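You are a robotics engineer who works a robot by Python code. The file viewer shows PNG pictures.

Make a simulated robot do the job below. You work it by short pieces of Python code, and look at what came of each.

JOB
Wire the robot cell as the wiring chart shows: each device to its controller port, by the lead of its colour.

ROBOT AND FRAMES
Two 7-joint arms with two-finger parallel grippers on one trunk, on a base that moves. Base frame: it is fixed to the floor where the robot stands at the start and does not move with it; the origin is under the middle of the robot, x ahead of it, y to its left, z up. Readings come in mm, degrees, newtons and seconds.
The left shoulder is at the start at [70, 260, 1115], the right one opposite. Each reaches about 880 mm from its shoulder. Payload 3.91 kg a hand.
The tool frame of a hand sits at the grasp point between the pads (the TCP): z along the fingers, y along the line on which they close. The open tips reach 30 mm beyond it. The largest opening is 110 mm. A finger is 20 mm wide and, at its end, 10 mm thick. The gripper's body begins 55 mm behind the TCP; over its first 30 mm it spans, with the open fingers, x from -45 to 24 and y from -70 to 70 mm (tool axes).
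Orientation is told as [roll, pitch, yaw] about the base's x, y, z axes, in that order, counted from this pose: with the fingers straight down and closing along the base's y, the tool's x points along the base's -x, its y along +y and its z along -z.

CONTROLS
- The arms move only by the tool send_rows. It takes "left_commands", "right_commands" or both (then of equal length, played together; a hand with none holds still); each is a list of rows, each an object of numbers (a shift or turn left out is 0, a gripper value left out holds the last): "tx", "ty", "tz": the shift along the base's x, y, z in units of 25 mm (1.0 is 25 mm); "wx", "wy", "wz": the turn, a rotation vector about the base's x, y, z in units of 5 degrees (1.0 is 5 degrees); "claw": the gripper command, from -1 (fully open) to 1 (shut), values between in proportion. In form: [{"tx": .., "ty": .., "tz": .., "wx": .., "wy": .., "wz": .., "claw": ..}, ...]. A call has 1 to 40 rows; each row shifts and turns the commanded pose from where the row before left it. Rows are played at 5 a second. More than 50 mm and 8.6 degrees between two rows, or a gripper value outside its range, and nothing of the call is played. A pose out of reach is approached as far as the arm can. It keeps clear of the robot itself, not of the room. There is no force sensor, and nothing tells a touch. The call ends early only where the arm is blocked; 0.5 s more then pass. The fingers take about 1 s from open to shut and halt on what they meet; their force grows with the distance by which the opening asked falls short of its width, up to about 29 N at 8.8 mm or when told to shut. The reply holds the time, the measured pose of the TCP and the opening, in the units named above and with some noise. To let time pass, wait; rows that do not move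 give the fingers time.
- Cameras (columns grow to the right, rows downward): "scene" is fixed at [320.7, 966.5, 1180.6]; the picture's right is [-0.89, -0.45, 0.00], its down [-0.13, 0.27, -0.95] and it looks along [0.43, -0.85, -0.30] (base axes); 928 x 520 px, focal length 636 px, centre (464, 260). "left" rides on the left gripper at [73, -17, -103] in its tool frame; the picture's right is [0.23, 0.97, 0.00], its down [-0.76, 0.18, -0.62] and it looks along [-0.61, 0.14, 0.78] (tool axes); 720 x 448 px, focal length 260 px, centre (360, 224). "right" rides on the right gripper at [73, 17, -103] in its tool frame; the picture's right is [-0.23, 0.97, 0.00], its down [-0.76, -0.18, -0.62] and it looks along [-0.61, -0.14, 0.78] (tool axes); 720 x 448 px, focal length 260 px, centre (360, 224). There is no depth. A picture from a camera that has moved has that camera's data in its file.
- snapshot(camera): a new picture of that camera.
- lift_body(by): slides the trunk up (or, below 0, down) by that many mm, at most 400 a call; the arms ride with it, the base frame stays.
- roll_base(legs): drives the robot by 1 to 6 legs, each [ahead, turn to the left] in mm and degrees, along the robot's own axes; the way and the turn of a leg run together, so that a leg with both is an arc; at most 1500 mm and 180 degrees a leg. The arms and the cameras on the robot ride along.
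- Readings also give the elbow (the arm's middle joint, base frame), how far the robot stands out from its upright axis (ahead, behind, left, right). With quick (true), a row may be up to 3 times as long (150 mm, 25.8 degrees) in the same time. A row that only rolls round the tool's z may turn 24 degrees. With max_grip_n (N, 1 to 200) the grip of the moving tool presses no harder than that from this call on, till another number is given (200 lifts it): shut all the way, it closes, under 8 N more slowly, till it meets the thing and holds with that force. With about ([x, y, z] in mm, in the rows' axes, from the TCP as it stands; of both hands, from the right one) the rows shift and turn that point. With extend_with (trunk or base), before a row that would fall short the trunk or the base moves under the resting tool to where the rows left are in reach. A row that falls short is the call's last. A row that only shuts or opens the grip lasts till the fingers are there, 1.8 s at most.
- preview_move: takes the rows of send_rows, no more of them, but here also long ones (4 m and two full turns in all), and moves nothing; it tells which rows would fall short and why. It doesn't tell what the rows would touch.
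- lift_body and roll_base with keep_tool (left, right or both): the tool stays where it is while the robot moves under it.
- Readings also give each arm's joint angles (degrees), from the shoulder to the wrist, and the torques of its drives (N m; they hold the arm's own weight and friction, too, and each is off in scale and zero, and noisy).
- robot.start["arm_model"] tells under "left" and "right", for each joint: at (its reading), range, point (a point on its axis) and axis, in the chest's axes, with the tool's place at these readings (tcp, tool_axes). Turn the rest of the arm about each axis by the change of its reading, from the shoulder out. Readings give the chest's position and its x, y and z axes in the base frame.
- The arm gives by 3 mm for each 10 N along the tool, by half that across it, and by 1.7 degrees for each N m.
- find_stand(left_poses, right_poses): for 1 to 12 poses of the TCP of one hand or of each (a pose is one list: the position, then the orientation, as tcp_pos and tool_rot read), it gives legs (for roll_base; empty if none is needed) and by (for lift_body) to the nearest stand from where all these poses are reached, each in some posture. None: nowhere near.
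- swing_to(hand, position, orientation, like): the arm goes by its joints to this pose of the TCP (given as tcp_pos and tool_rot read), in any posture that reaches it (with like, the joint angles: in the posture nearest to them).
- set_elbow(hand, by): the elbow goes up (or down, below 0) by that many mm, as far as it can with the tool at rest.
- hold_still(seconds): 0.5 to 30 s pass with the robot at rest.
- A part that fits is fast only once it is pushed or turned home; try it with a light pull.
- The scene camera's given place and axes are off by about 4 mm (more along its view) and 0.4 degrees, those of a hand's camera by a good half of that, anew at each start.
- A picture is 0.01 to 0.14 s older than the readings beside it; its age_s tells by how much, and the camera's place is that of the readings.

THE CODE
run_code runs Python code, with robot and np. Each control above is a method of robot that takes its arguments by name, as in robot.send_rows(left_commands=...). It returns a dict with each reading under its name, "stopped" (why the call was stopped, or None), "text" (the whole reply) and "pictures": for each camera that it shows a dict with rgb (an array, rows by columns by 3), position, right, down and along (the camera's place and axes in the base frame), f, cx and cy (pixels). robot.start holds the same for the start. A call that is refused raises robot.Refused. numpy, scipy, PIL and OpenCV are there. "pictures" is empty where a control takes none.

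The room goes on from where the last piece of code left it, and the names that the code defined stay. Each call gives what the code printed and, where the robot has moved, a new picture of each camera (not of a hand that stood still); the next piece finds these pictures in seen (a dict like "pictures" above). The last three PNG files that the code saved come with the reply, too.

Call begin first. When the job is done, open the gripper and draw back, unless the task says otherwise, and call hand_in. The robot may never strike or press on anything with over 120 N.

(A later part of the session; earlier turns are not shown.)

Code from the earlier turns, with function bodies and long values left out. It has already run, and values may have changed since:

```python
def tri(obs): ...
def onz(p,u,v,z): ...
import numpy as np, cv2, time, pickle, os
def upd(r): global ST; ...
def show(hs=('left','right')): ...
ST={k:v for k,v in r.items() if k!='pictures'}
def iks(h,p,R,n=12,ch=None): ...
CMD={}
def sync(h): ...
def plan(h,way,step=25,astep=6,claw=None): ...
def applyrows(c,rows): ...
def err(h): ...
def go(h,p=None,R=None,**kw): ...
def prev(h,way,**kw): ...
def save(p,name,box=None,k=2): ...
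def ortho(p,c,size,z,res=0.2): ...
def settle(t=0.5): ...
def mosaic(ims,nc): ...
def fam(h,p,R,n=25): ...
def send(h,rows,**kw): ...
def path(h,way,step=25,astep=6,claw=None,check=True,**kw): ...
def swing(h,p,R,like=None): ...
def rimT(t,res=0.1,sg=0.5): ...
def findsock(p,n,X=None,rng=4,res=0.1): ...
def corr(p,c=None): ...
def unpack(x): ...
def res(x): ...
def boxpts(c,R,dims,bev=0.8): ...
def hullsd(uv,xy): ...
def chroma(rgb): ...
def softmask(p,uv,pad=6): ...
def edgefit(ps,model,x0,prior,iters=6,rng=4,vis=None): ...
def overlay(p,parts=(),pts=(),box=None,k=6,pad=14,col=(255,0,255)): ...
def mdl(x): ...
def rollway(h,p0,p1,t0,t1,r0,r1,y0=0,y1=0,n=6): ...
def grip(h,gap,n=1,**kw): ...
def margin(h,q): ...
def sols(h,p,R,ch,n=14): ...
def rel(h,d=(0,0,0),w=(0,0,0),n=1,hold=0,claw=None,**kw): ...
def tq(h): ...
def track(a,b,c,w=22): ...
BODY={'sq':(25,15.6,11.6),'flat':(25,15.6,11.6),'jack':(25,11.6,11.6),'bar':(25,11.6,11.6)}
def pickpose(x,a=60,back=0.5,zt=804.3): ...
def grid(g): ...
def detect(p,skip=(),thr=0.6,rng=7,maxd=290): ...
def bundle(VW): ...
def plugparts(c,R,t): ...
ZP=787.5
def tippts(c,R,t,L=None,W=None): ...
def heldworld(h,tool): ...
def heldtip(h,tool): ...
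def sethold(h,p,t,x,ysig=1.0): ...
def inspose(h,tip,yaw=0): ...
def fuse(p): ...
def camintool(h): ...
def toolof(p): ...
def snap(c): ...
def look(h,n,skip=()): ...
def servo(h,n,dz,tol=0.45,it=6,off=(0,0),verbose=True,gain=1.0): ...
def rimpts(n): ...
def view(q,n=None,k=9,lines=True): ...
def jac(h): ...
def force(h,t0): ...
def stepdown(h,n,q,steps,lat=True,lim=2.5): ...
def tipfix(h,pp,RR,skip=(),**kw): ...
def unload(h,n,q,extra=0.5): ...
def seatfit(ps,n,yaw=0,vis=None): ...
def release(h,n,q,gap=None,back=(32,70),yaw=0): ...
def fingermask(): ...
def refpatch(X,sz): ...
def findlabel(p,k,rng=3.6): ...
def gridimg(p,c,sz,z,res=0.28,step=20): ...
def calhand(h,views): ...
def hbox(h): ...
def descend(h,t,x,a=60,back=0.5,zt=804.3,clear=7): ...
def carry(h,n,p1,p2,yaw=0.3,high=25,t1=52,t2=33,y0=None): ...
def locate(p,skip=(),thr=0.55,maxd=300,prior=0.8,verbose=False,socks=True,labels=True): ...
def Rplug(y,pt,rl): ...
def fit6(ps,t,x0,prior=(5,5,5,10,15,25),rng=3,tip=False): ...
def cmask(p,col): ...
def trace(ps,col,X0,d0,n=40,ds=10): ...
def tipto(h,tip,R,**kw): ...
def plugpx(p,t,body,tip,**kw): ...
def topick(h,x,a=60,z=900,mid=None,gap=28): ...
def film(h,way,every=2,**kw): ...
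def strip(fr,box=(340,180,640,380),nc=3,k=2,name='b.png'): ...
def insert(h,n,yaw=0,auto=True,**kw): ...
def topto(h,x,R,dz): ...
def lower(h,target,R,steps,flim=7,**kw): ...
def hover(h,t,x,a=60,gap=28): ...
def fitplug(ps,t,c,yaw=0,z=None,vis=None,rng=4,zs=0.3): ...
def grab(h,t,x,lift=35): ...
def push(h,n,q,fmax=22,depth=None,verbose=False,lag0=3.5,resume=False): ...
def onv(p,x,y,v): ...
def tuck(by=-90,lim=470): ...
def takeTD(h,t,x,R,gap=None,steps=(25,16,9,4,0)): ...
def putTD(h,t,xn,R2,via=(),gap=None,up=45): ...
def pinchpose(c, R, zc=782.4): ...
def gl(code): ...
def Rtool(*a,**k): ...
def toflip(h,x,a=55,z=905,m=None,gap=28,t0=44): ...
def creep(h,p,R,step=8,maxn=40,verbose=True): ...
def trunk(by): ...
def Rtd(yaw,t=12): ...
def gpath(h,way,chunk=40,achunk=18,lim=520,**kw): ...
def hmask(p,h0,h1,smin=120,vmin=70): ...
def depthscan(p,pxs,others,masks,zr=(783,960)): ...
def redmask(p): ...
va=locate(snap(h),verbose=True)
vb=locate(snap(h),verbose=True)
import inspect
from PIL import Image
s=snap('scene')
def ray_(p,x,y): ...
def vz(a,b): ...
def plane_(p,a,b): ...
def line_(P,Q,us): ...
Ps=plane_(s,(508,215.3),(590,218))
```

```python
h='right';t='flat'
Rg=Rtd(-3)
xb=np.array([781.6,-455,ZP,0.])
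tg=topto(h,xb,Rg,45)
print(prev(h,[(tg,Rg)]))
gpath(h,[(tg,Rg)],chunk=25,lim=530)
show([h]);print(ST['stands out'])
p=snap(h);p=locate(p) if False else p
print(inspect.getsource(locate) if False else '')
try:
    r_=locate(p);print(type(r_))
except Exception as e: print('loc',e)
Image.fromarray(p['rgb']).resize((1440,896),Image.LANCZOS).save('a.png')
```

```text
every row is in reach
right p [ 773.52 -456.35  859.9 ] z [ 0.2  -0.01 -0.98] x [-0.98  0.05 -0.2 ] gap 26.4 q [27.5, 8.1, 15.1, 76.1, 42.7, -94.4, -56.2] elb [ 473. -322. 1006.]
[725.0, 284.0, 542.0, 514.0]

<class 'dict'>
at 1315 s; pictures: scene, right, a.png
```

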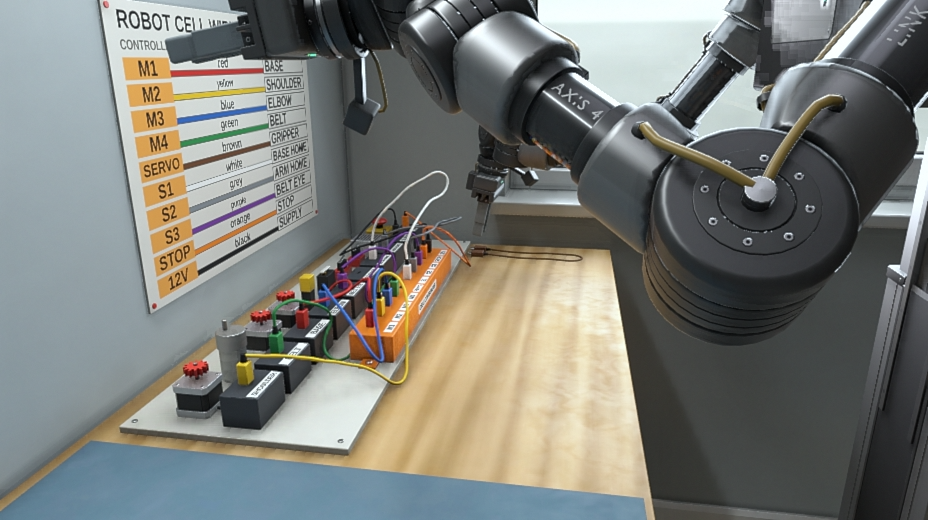

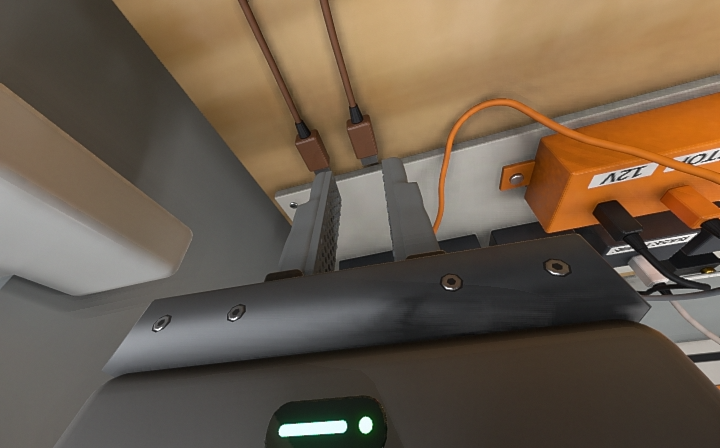

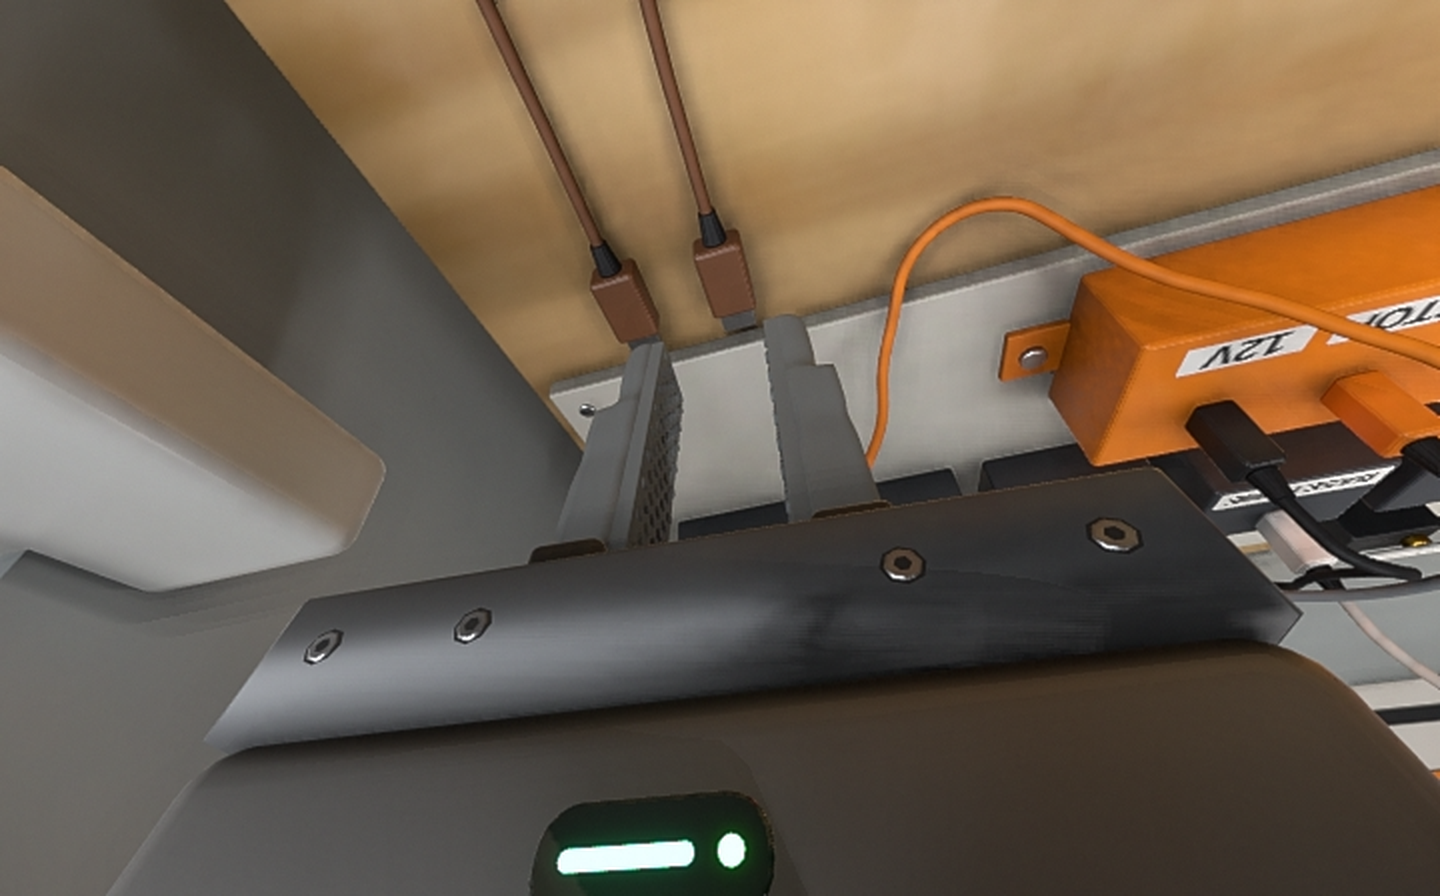

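```python
p=r_ if 'rgb' in r_ else p
print(p.get('shift'),p.get('ob'))
xL,eL,mL=plugpx(p,t,(362,140),(370,161))
xR,eR,mR=plugpx(p,t,(312,153),(322,172))
print(xL,eL,xR,eR)
print(tri([(va,192,247),(vb,216,257),(s,488.8,213.0),(p,193,233)]))
print(type(mL))
try:
    im=overlay(p,parts=list(mL)+list(mR),box=(280,100,400,190),k=8)
    (im if hasattr(im,'save') else Image.fromarray(im)).save('a.png')
except Exception as e: print(e)
```

```text
[ 0.48 -0.5   0.44  0.   -0.01 -0.01] [(array([ 826.96, -315.65,  830.4 ]), array([605.82, 179.04])), (array([ 826.96, -297.65,  830.4 ]), array([640.19, 171.73]))]
[ 781.41 -453.41  787.5    -0.7 ] 0.09420284045159302 [ 784.69 -489.5   787.5    -0.56] 0.19656185158936634
(array([ 772.62, -554.94,  851.17]), [[0.7, 1.1], [0.2, 2.7], [1.1, 2.0], [-0.5, 2.5]])
<class 'list'>
at 1315 s; pictures: a.png
```

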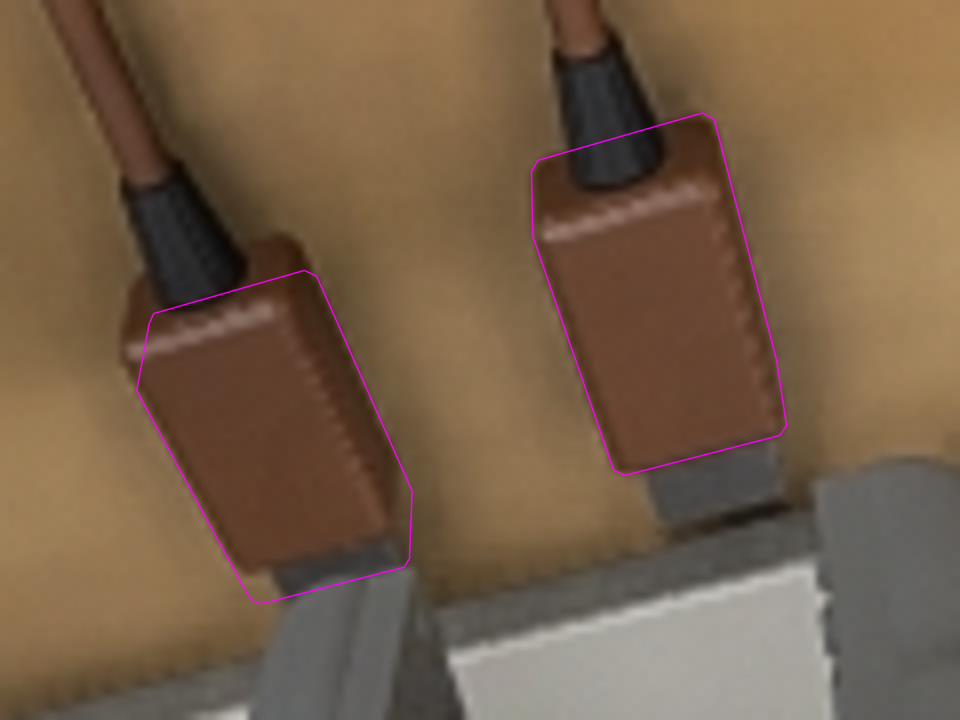

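```python
Rg=Rtd(xL[3])
gpath(h,[(topto(h,xL,Rg,30),Rg)],chunk=25,lim=530)
im=takeTD(h,t,xL,Rg,gap=23,steps=(20,9,4,0.8))
show([h]);print(ST['stands out'])
save(im,'a.png',(200,60,520,300),3)
```

```text
right p [ 774.76 -453.28  814.5 ] z [ 0.21  0.   -0.98] x [-0.98  0.01 -0.21] gap 14.8 q [28.3, 4.0, 23.1, 69.4, 37.2, -85.2, -59.7] elb [ 482. -297. 1001.]
right p [ 776.29 -452.69  828.5 ] z [ 0.21  0.   -0.98] x [-0.98  0.01 -0.21] gap 14.8 q [28.0, 5.0, 20.6, 71.6, 38.5, -88.2, -58.9] elb [ 479. -303. 1003.]
[726.0, 284.0, 542.0, 510.0]
at 1321 s; pictures: scene, right, a.png
```

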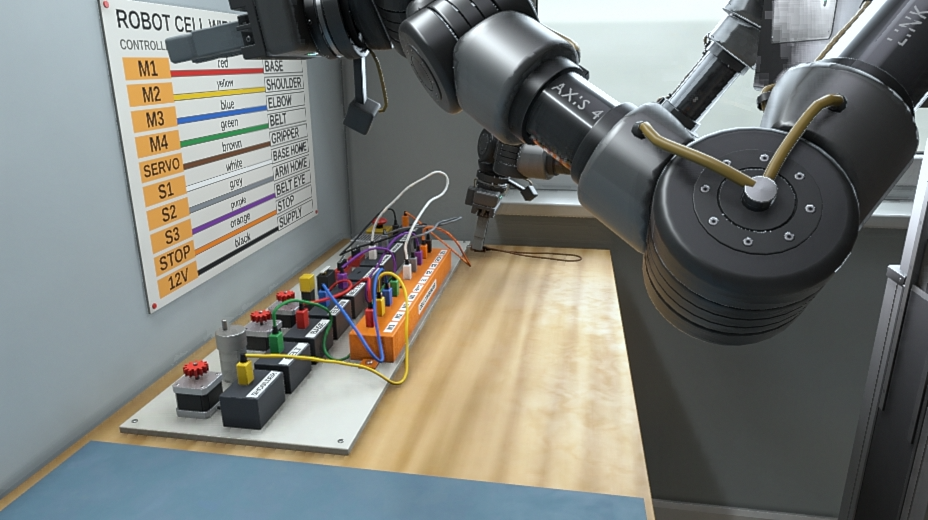

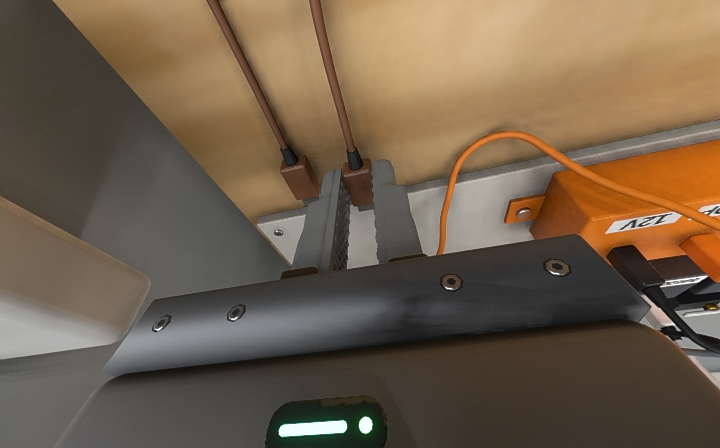

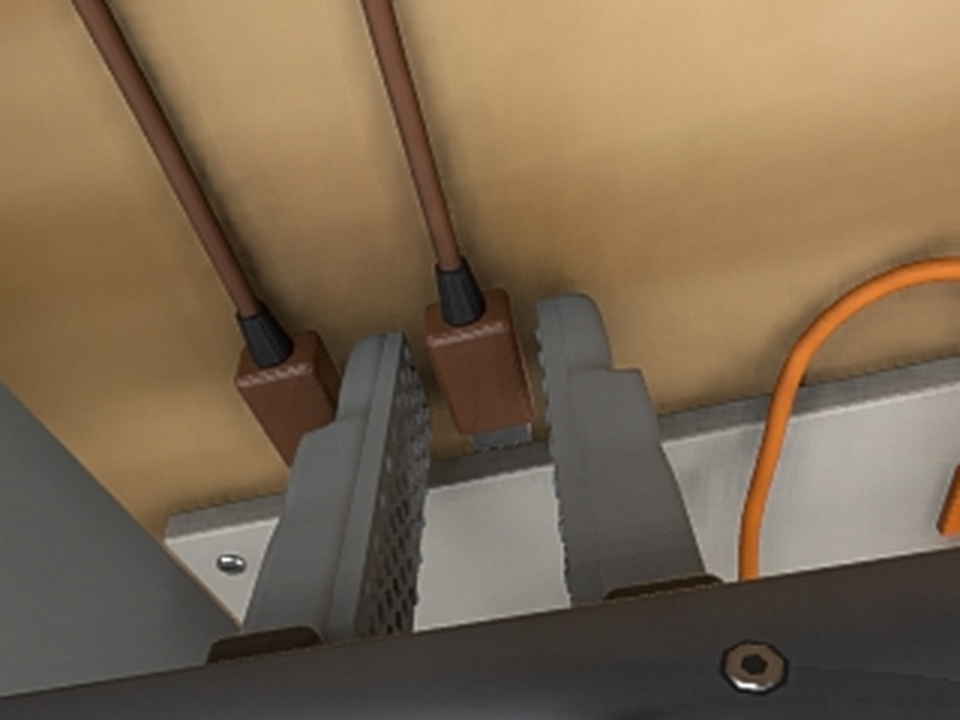

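```python
R1=Rtd(10);R2=Rtd(30)
way=[(topto(h,[750,-430],R1,14),R1),(topto(h,[705,-360],Rtd(20),14),Rtd(20)),(topto(h,[700,-200],R2,14),R2)]
print(prev(h,way))
ims=[]
for w in way:
    gpath(h,[w],chunk=60,lim=530,step=15);show([h]);ims.append(snap('scene'))
for i,s_ in enumerate(ims): save(s_,'abc'[i]+'.png',(420,180,660,320),5)
```

```text
every row is in reach
right p [ 742.01 -429.91  829.1 ] z [ 0.21  0.04 -0.98] x [-0.96 -0.17 -0.21] gap 14.8 q [21.4, 3.5, 20.1, 82.1, 35.1, -93.4, -65.0] elb [ 440. -295.  981.]
right p [ 697.9  -360.81  829.2 ] z [ 0.19  0.07 -0.98] x [-0.92 -0.33 -0.2 ] gap 14.8 q [11.8, 0.9, 11.8, 95.8, 33.6, -99.0, -64.6] elb [ 386. -273.  956.]
right p [ 693.97 -202.21  827.4 ] z [ 0.18  0.11 -0.98] x [-0.85 -0.49 -0.21] gap 14.8 q [9.2, -1.2, -12.6, 98.6, 34.3, -97.7, -50.8] elb [ 367. -243.  954.]
at 1328 s; pictures: scene, right, a.png, b.png, c.png
```

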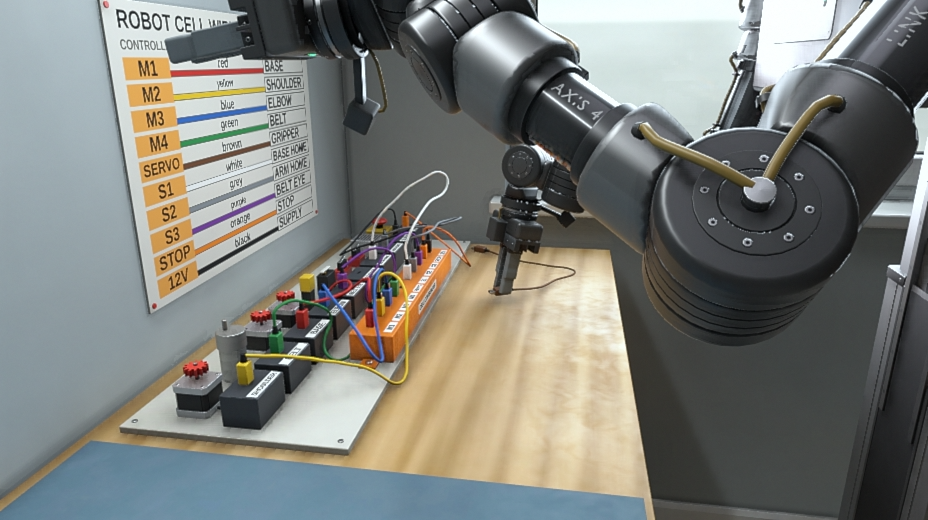

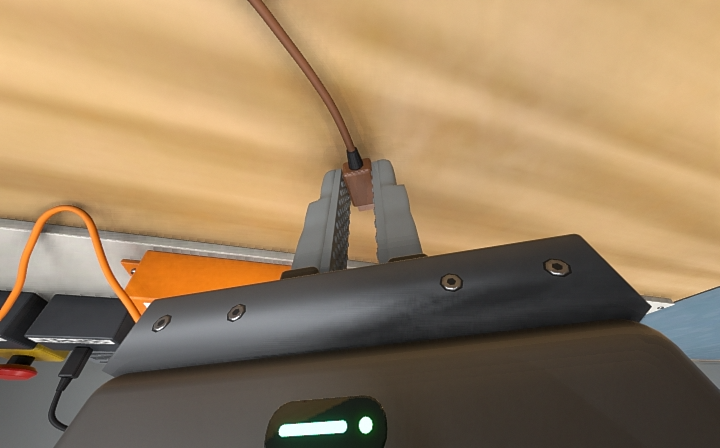

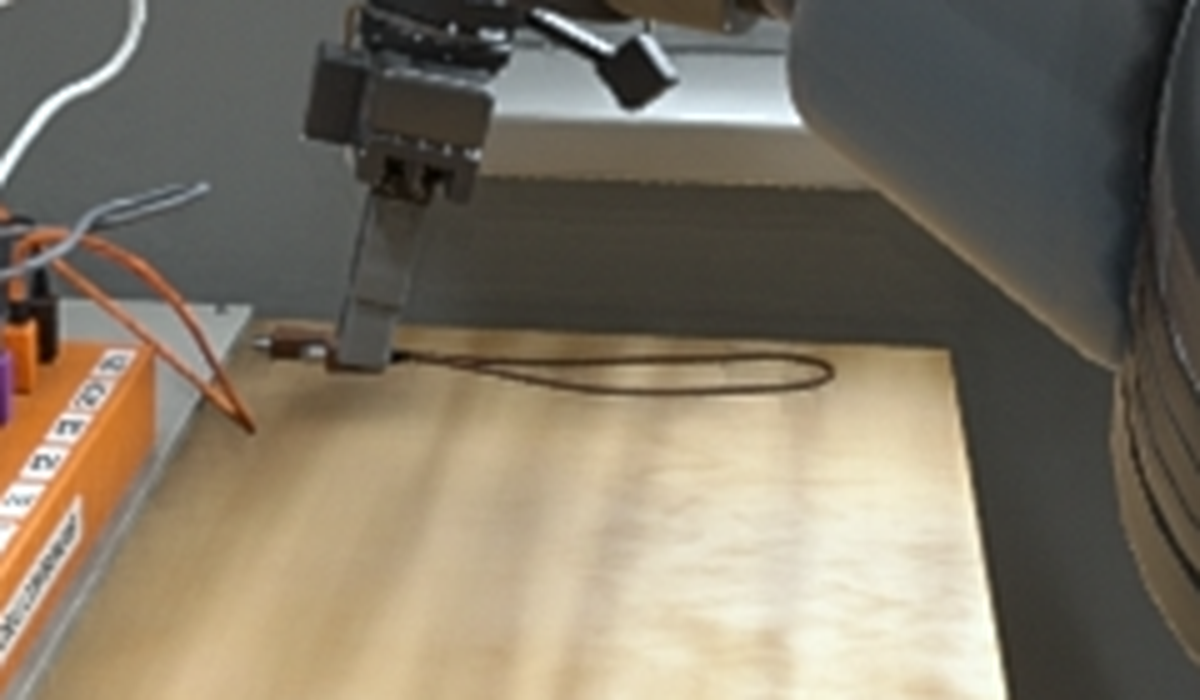

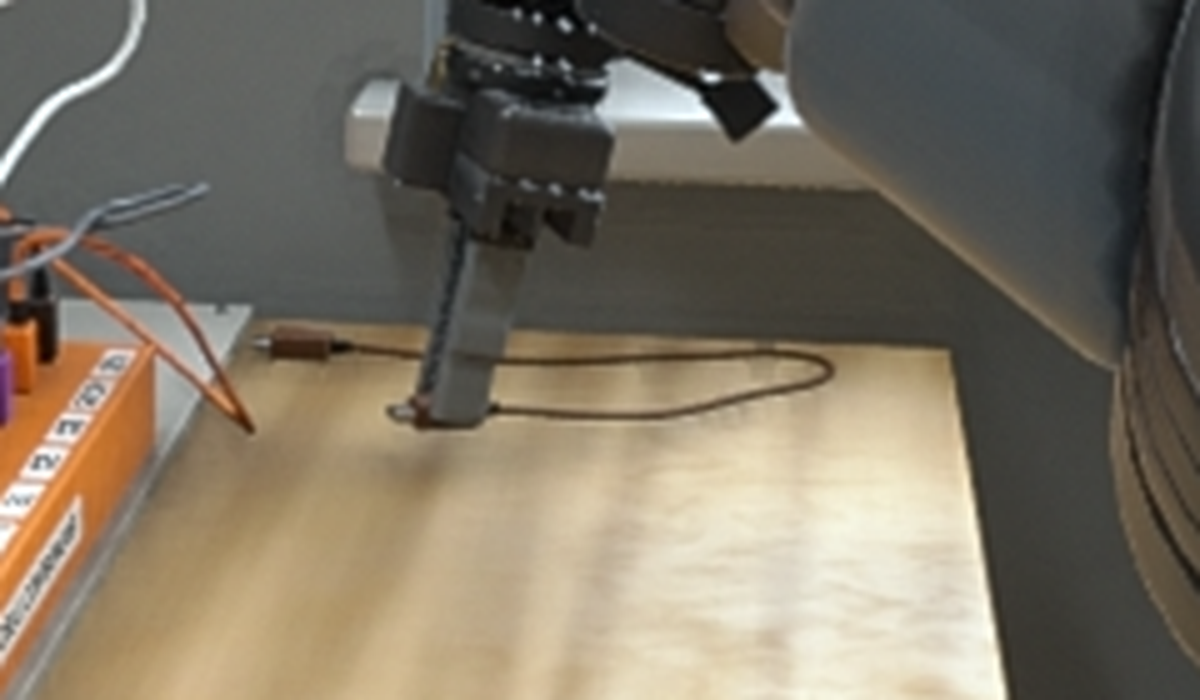

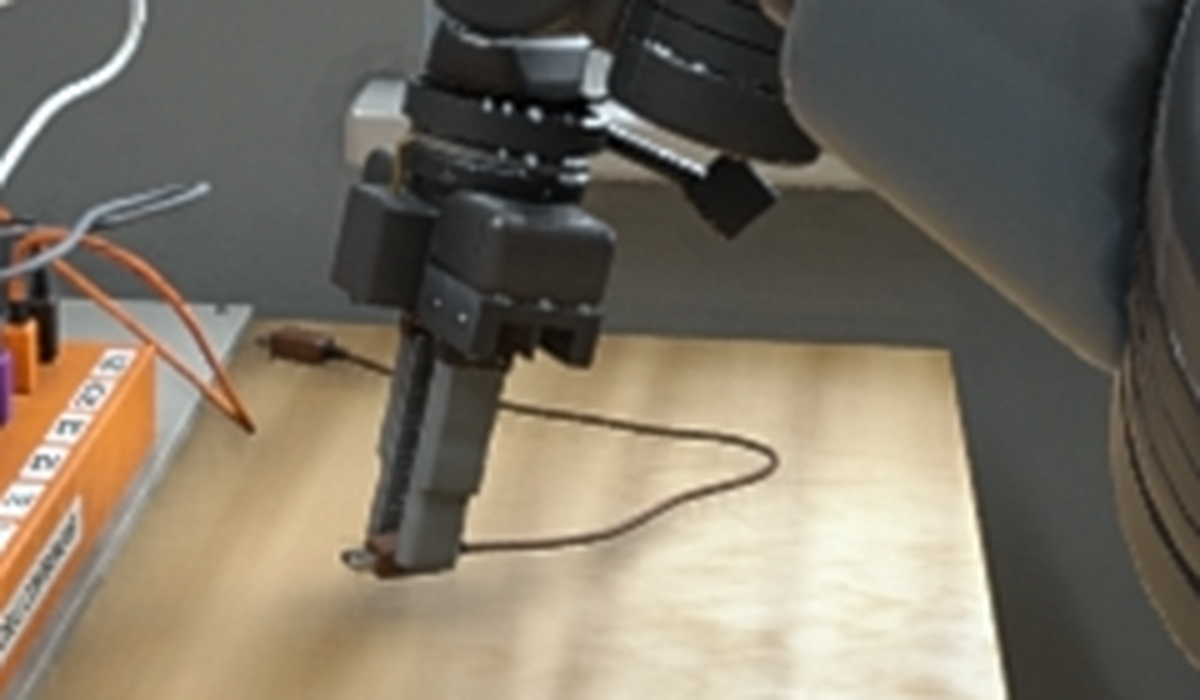

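```python
way=[(topto(h,[700,-130],Rtd(38),14),Rtd(38)),(topto(h,[700,-60],Rtd(42),14),Rtd(42))]
print(prev(h,way))
ims=[]
for w in way:
    gpath(h,[w],chunk=70,lim=530,step=10);show([h]);ims.append(snap('scene'))
for i,s_ in enumerate(ims): save(s_,'abc'[i]+'.png',(420,200,660,340),5)
```

```text
every row is in reach
right p [ 696.51 -133.62  829.4 ] z [ 0.17  0.12 -0.98] x [-0.77 -0.6  -0.21] gap 14.8 q [10.7, -3.6, -20.6, 96.2, 31.7, -96.7, -48.1] elb [ 377. -227.  956.]
right p [695.84 -64.89 828.6 ] z [ 0.16  0.14 -0.98] x [-0.73 -0.66 -0.21] gap 14.8 q [12.9, -7.0, -27.9, 91.3, 30.7, -94.9, -43.6] elb [ 386. -200.  961.]
at 1332 s; pictures: scene, right, a.png, b.png
```

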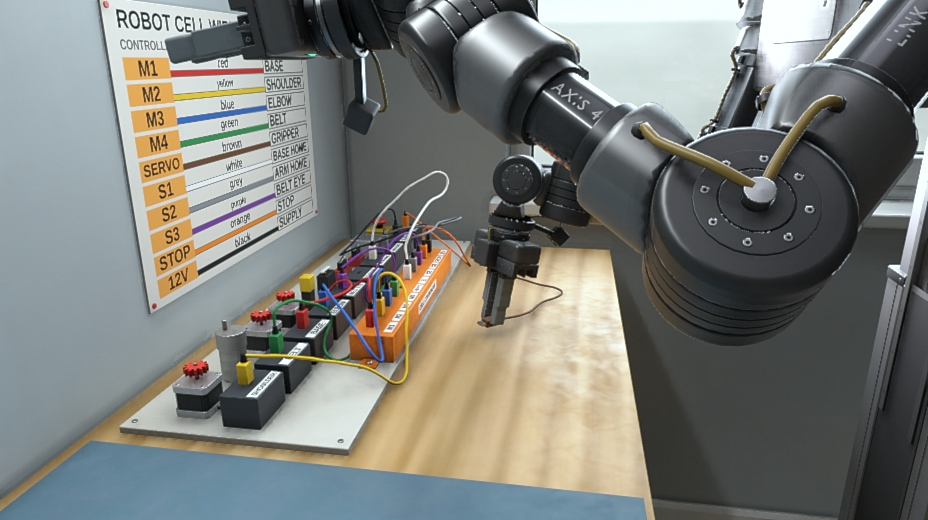

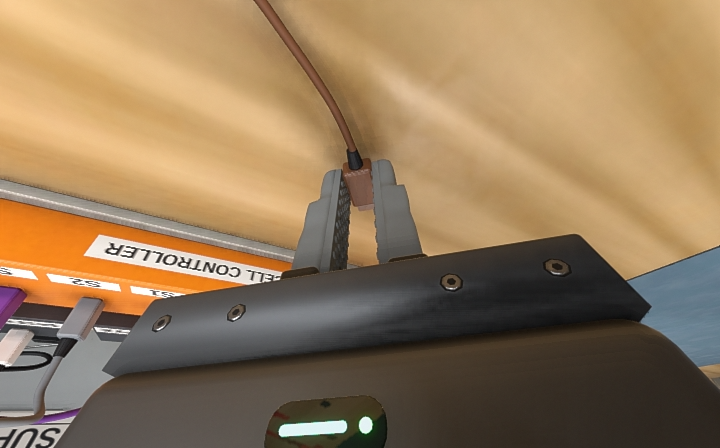

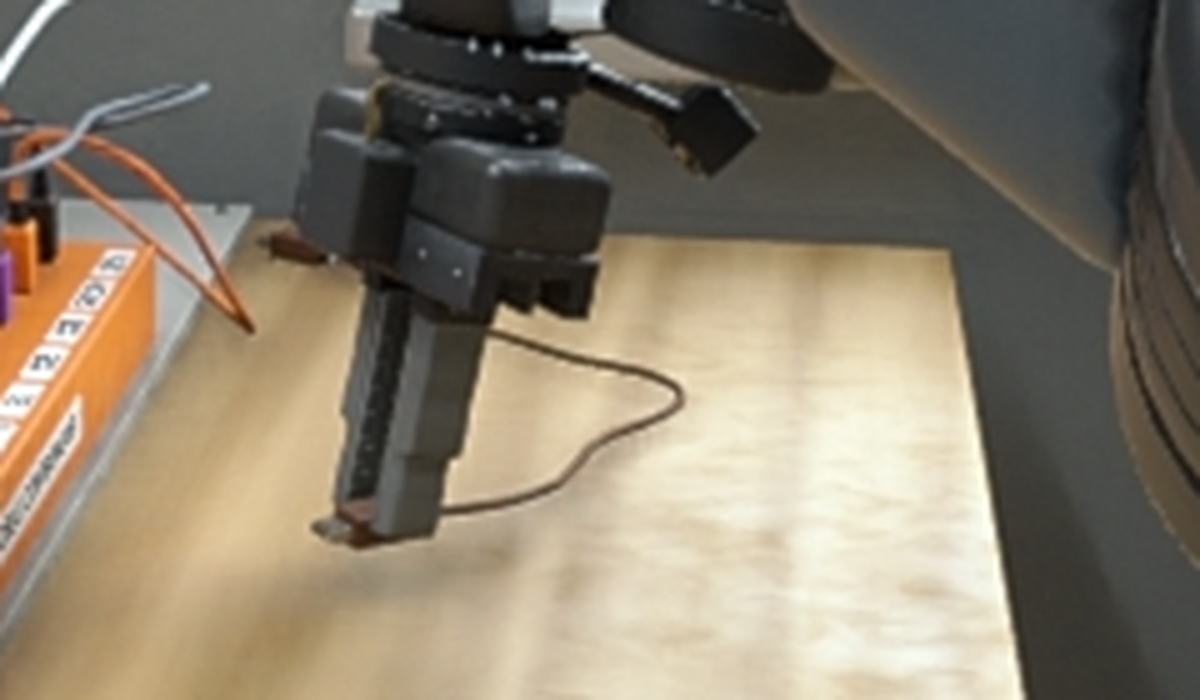

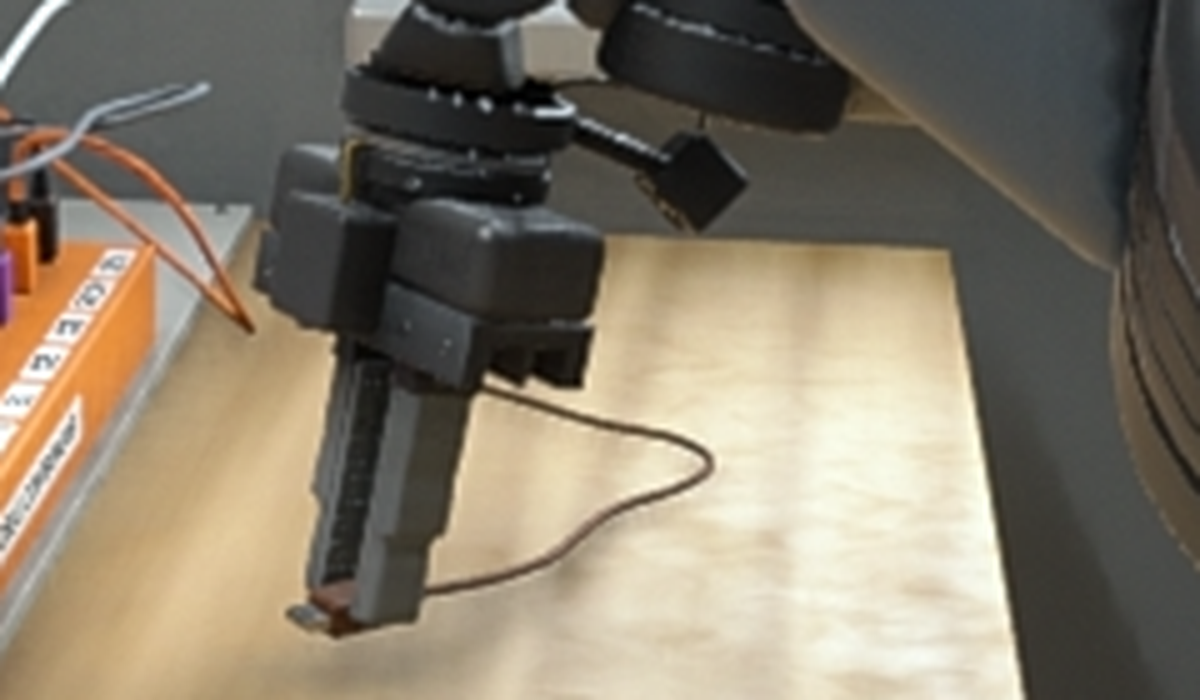

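```python
way=[(topto(h,[700,40],Rtd(45),14),Rtd(45)),(topto(h,[700,140],Rtd(45),14),Rtd(45))]
print(prev(h,way))
ims=[]
for w in way:
    gpath(h,[w],chunk=100,lim=530,step=10);show([h]);ims.append(snap('scene'))
for i,s_ in enumerate(ims): save(s_,'abc'[i]+'.png',(400,230,680,420),4)
```

```text
right hand would fall short: row 1, 2, 3, 4, 5, 6, 7, 8 (row 1: the arm would meet the robot's body; short by 13.0 mm and 0.0 degrees; another posture of the arm reaches the last pose; with extend_with the robot looks for a place from which the rows are in reach)
right hand would fall short: row 2, 3, 4, 5, 6, 7, 8, 9, 10, 11 (row 2: the arm would meet the robot's body; short by 6.0 mm and 0.0 degrees; another posture of the arm reaches the last pose; with extend_with the robot looks for a place from which the rows are in reach)
Traceback (most recent call last):
  File "code244", line 5, in <module>
    gpath(h,[w],chunk=100,lim=530,step=10);show([h]);ims.append(snap('scene'))
    ~~~~~^^^^^^^^^^^^^^^^^^^^^^^^^^^^^^^^^
  File "code197", line 11, in gpath
    path(h,[(p0+(p_-p0)*i/k,sl(i/k).as_matrix())],**kw)
    ~~~~^^^^^^^^^^^^^^^^^^^^^^^^^^^^^^^^^^^^^^^^^^^^^^^
RuntimeError: preview
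at 1332 s; pictures: scene
```

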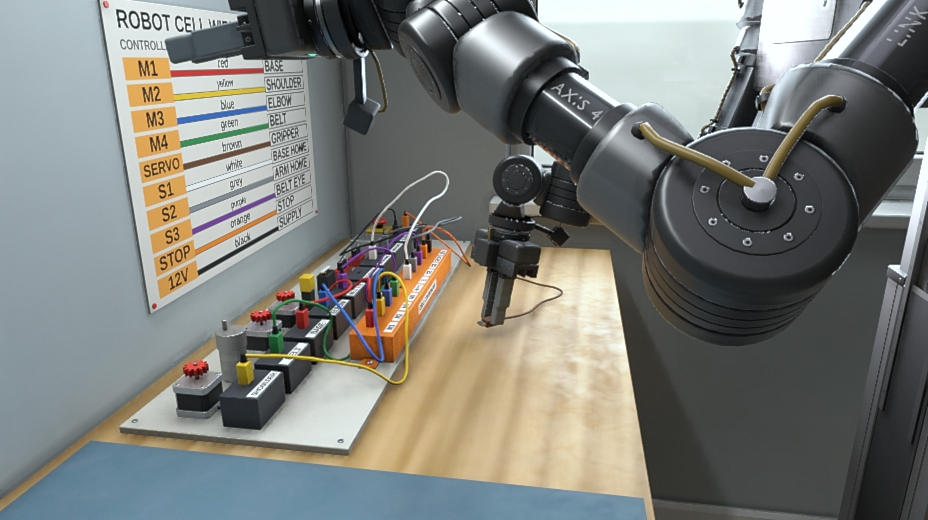

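```python
c0=(CMD[h][0].copy(),CMD[h][1].copy())
r=robot.set_elbow(hand=h,by=25);upd(r);sync(h);show([h]);print(ST['stands out'],c0[0])
for w in [[(topto(h,[700,40],Rtd(45),14),Rtd(45))],[(topto(h,[700,40],Rtd(45),14),Rtd(45)),(topto(h,[700,140],Rtd(45),14),Rtd(45))],[(topto(h,[720,50],Rtd(0),14),Rtd(0))]]:
    print(prev(h,w))
```

```text
right p [696.08 -65.48 828.1 ] z [ 0.15  0.14 -0.98] x [-0.73 -0.65 -0.21] gap 14.8 q [18.1, -7.2, -36.5, 85.5, 67.8, -96.6, -71.5] elb [ 416. -194.  971.]
[726.0, 284.0, 542.0, 324.0] [695.84 -64.89 828.6 ]
right hand would fall short: row 1, 2, 3, 4, 5 (row 1: the arm would meet the robot's body; short by 18.0 mm and 1.0 degrees; another posture of the arm reaches the last pose; with extend_with the robot looks for a place from which the rows are in reach)
right hand would fall short: row 1, 2, 3, 4, 5, 6, 7, 8, 9 (row 1: the arm would meet the robot's body; short by 18.0 mm and 1.0 degrees; another posture of the arm reaches the last pose; with extend_with the robot looks for a place from which the rows are in reach)
right hand would fall short: row 4, 5, 6, 7 (row 4: the arm would meet the robot's body; short by 16.0 mm and 6.0 degrees; another posture of the arm reaches the last pose; with extend_with the robot looks for a place from which the rows are in reach)
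at 1333 s; pictures: scene
```

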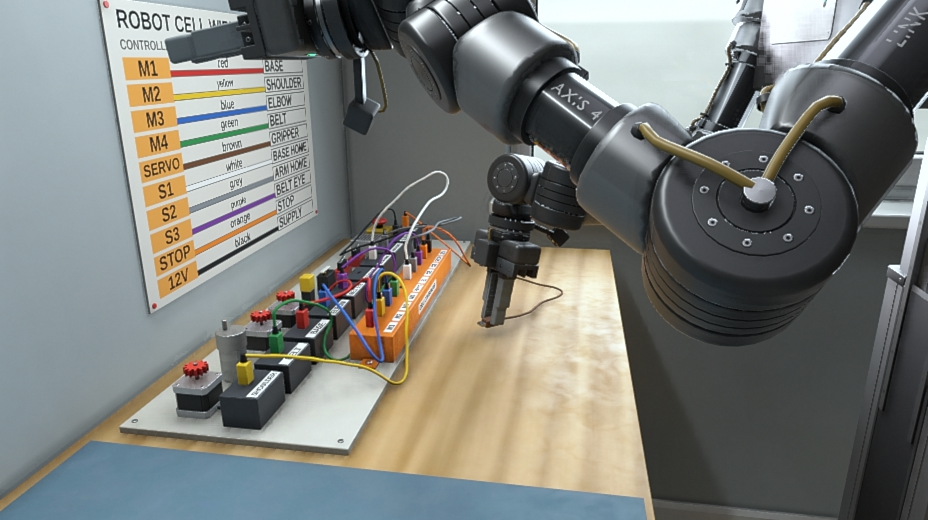

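```python
for u_ in (720,740):
  for yw in (0,20,40):
    for v_ in (-40,50,140):
        print(u_,yw,v_,prev(h,[(topto(h,[u_,-60],Rtd(yw),14),Rtd(yw)),(topto(h,[u_,v_],Rtd(yw),14),Rtd(yw))])[:110])
```

```text
720 0 -40 every row is in reach
720 0 50 every row is in reach
720 0 140 right hand would fall short: row 10, 15 (row 10: the arm would meet the robot's body; short by 12.0 mm and 0.0
720 20 -40 every row is in reach
720 20 50 right hand would fall short: row 7 (row 7: the arm would meet the robot's body; short by 23.0 mm and 0.0 degre
720 20 140 right hand would fall short: row 6, 12 (row 6: the arm would meet the robot's body; short by 13.0 mm and 0.0 d
720 40 -40 right hand would fall short: row 1, 2 (row 1: the arm would meet the robot's body; short by 18.0 mm and 2.0 de
720 40 50 right hand would fall short: row 1, 2, 3, 4, 5, 6 (row 1: the arm would meet the robot's body; short by 18.0 m
720 40 140 right hand would fall short: row 1, 2, 3, 4, 5, 6, 7, 8, 9 (row 1: the arm would meet the robot's body; short 
740 0 -40 every row is in reach
740 0 50 right hand would fall short: row 10 (row 10: the arm would meet the robot's body; short by 15.0 mm and 0.0 deg
740 0 140 right hand would fall short: row 10, 15 (row 10: the arm would meet the robot's body; short by 24.0 mm and 0.0
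740 20 -40 every row is in reach
740 20 50 right hand would fall short: row 6 (row 6: the arm would meet the robot's body; short by 19.0 mm and 0.0 degre
740 20 140 right hand would fall short: row 6 (row 6: the arm would meet the robot's body; short by 25.0 mm and 0.0 degre
740 40 -40 right hand would fall short: row 1, 2, 3 (row 1: the arm would meet the robot's body; short by 18.0 mm and 1.0
740 40 50 right hand would fall short: row 1, 2, 3, 4, 5, 6, 7 (row 1: the arm would meet the robot's body; short by 18.
740 40 140 right hand would fall short: row 1, 2, 3, 4, 5, 6, 7, 8, 9, 10 (row 1: the arm would meet the robot's body; sh
at 1333 s; pictures: scene
```

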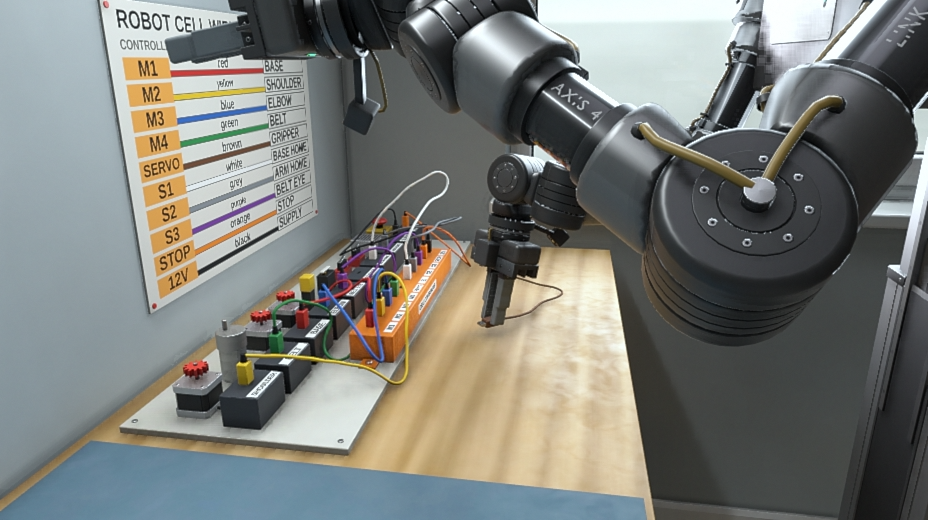

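```python
way=[(topto(h,[720,-60],Rtd(0),14),Rtd(0)),(topto(h,[720,50],Rtd(0),14),Rtd(0))]
path(h,way);show([h]);print(ST['stands out'])
s=snap('scene');save(s,'a.png',(400,230,680,420),4)
```

```text
["right hand out of reach, approached as far as the arm can: row 11 (row 11: the arm would meet the robot's body; short by 23.0 mm and 0.0 degrees)", "right joints allow a turn about the tool's z of: [0.0, -360.0]"]
right p [713.48   6.67 830.8 ] z [ 0.21 -0.   -0.98] x [-0.98 -0.01 -0.21] gap 14.8 q [22.0, -8.1, -43.9, 79.7, 23.4, -92.7, 20.9] elb [ 436. -183.  983.]
Traceback (most recent call last):
  File "code247", line 2, in <module>
    path(h,way);show([h]);print(ST['stands out'])
    ~~~~^^^^^^^
RuntimeError: stopped
at 1336 s; pictures: scene, right
```

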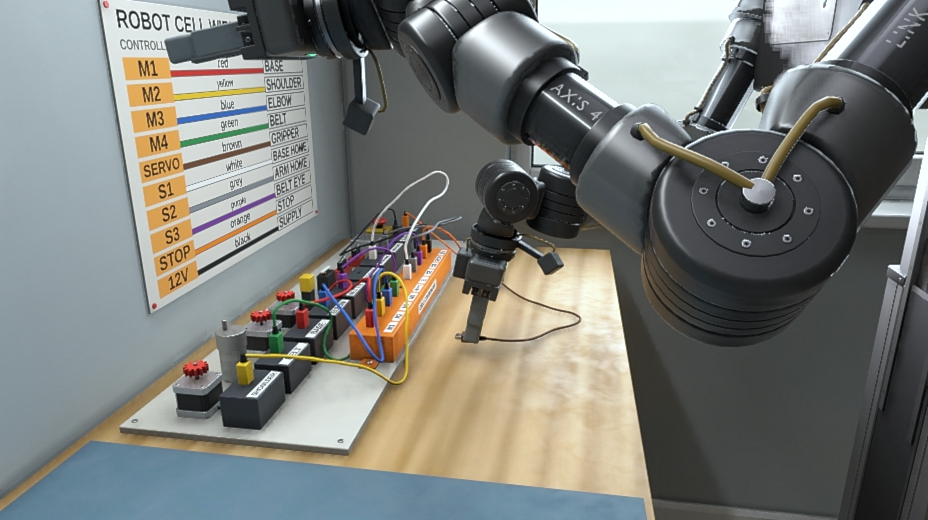

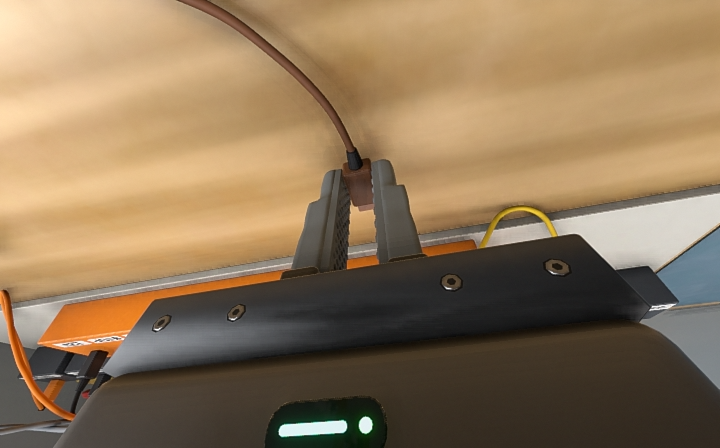

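```python
sync(h)
R2=Rtd(10)
w=[(topto(h,[720,-20],R2,14),R2)]
print(prev(h,w+[(topto(h,[720,-20],R2,0),R2)]))
im=putTD(h,t,[720,-20],R2,gap=30,up=45)
show([h])
save(im,'a.png',(200,0,520,300),3)
```

```text
every row is in reach
right p [714.38 -22.54 861.3 ] z [ 0.2   0.03 -0.98] x [-0.96 -0.17 -0.2 ] gap 30.0 q [20.5, -5.8, -37.9, 88.9, 17.4, -98.7, 11.3] elb [ 430. -203.  980.]
at 1341 s; pictures: scene, right, a.png
```

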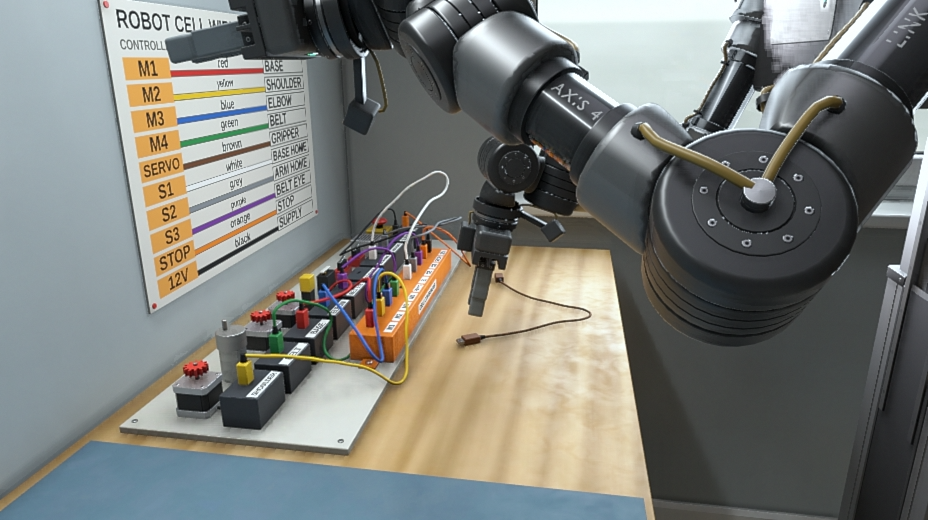

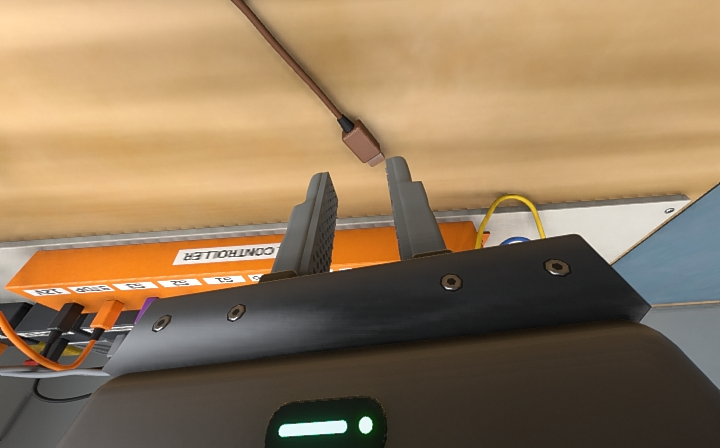

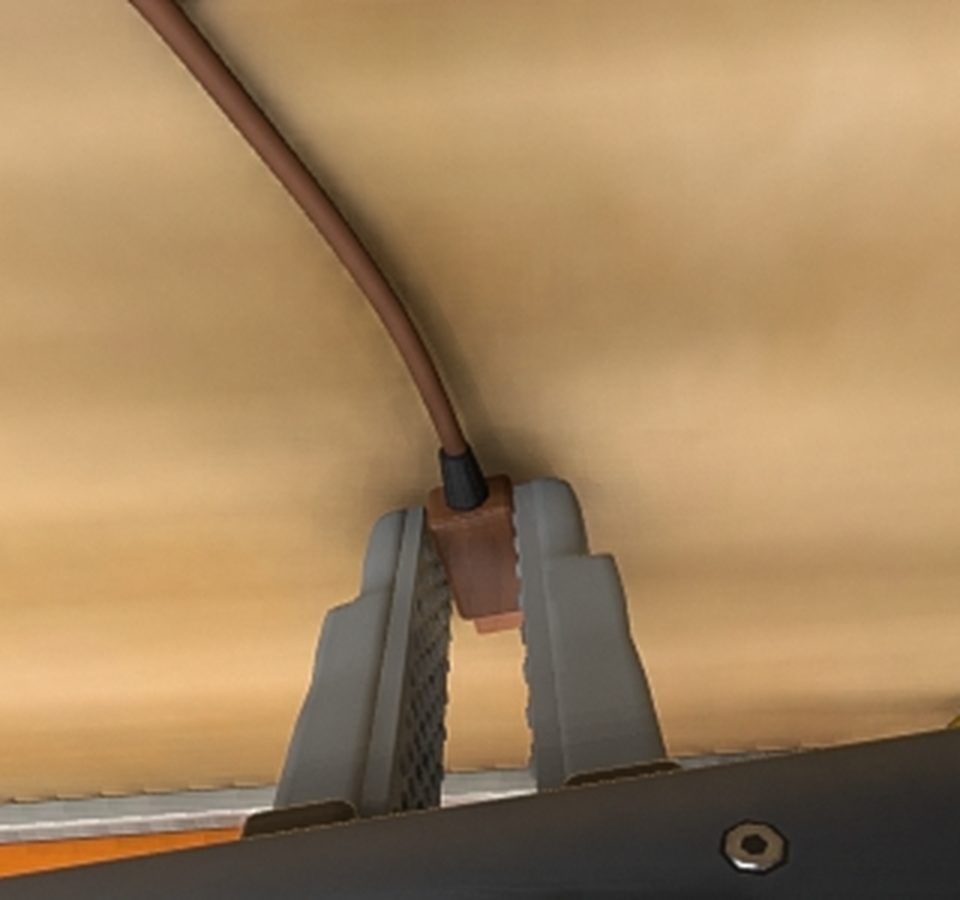

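```python
s=snap('scene');save(s,'b.png',(470,255,530,300),14)
c=onz(s,498,277,ZP);print(c, onz(s,505,284,785),onz(s,525,296,783))
Rg=Rtd(-35)
w=[(np.array([705,-150,870.]),Rtd(-15)),(topto(h,[c[0]-5,c[1]+5],Rg,45),Rg)]
print(prev(h,w))
gpath(h,w,chunk=80,lim=530);show([h])
p=snap(h);Image.fromarray(p['rgb']).resize((1440,896),Image.LANCZOS).save('a.png')
```

```text
[ 722.92 -313.69  787.5 ] [ 705.91 -283.04  785.  ] [ 664.19 -231.12  783.  ]
every row is in reach
right p [ 711.43 -302.85  858.  ] z [ 0.18 -0.12 -0.98] x [-0.8   0.56 -0.21] gap 30.0 q [13.3, 13.0, -17.2, 100.3, 30.5, -103.4, 21.5] elb [ 395. -336.  967.]
at 1346 s; pictures: scene, right, b.png, a.png
```

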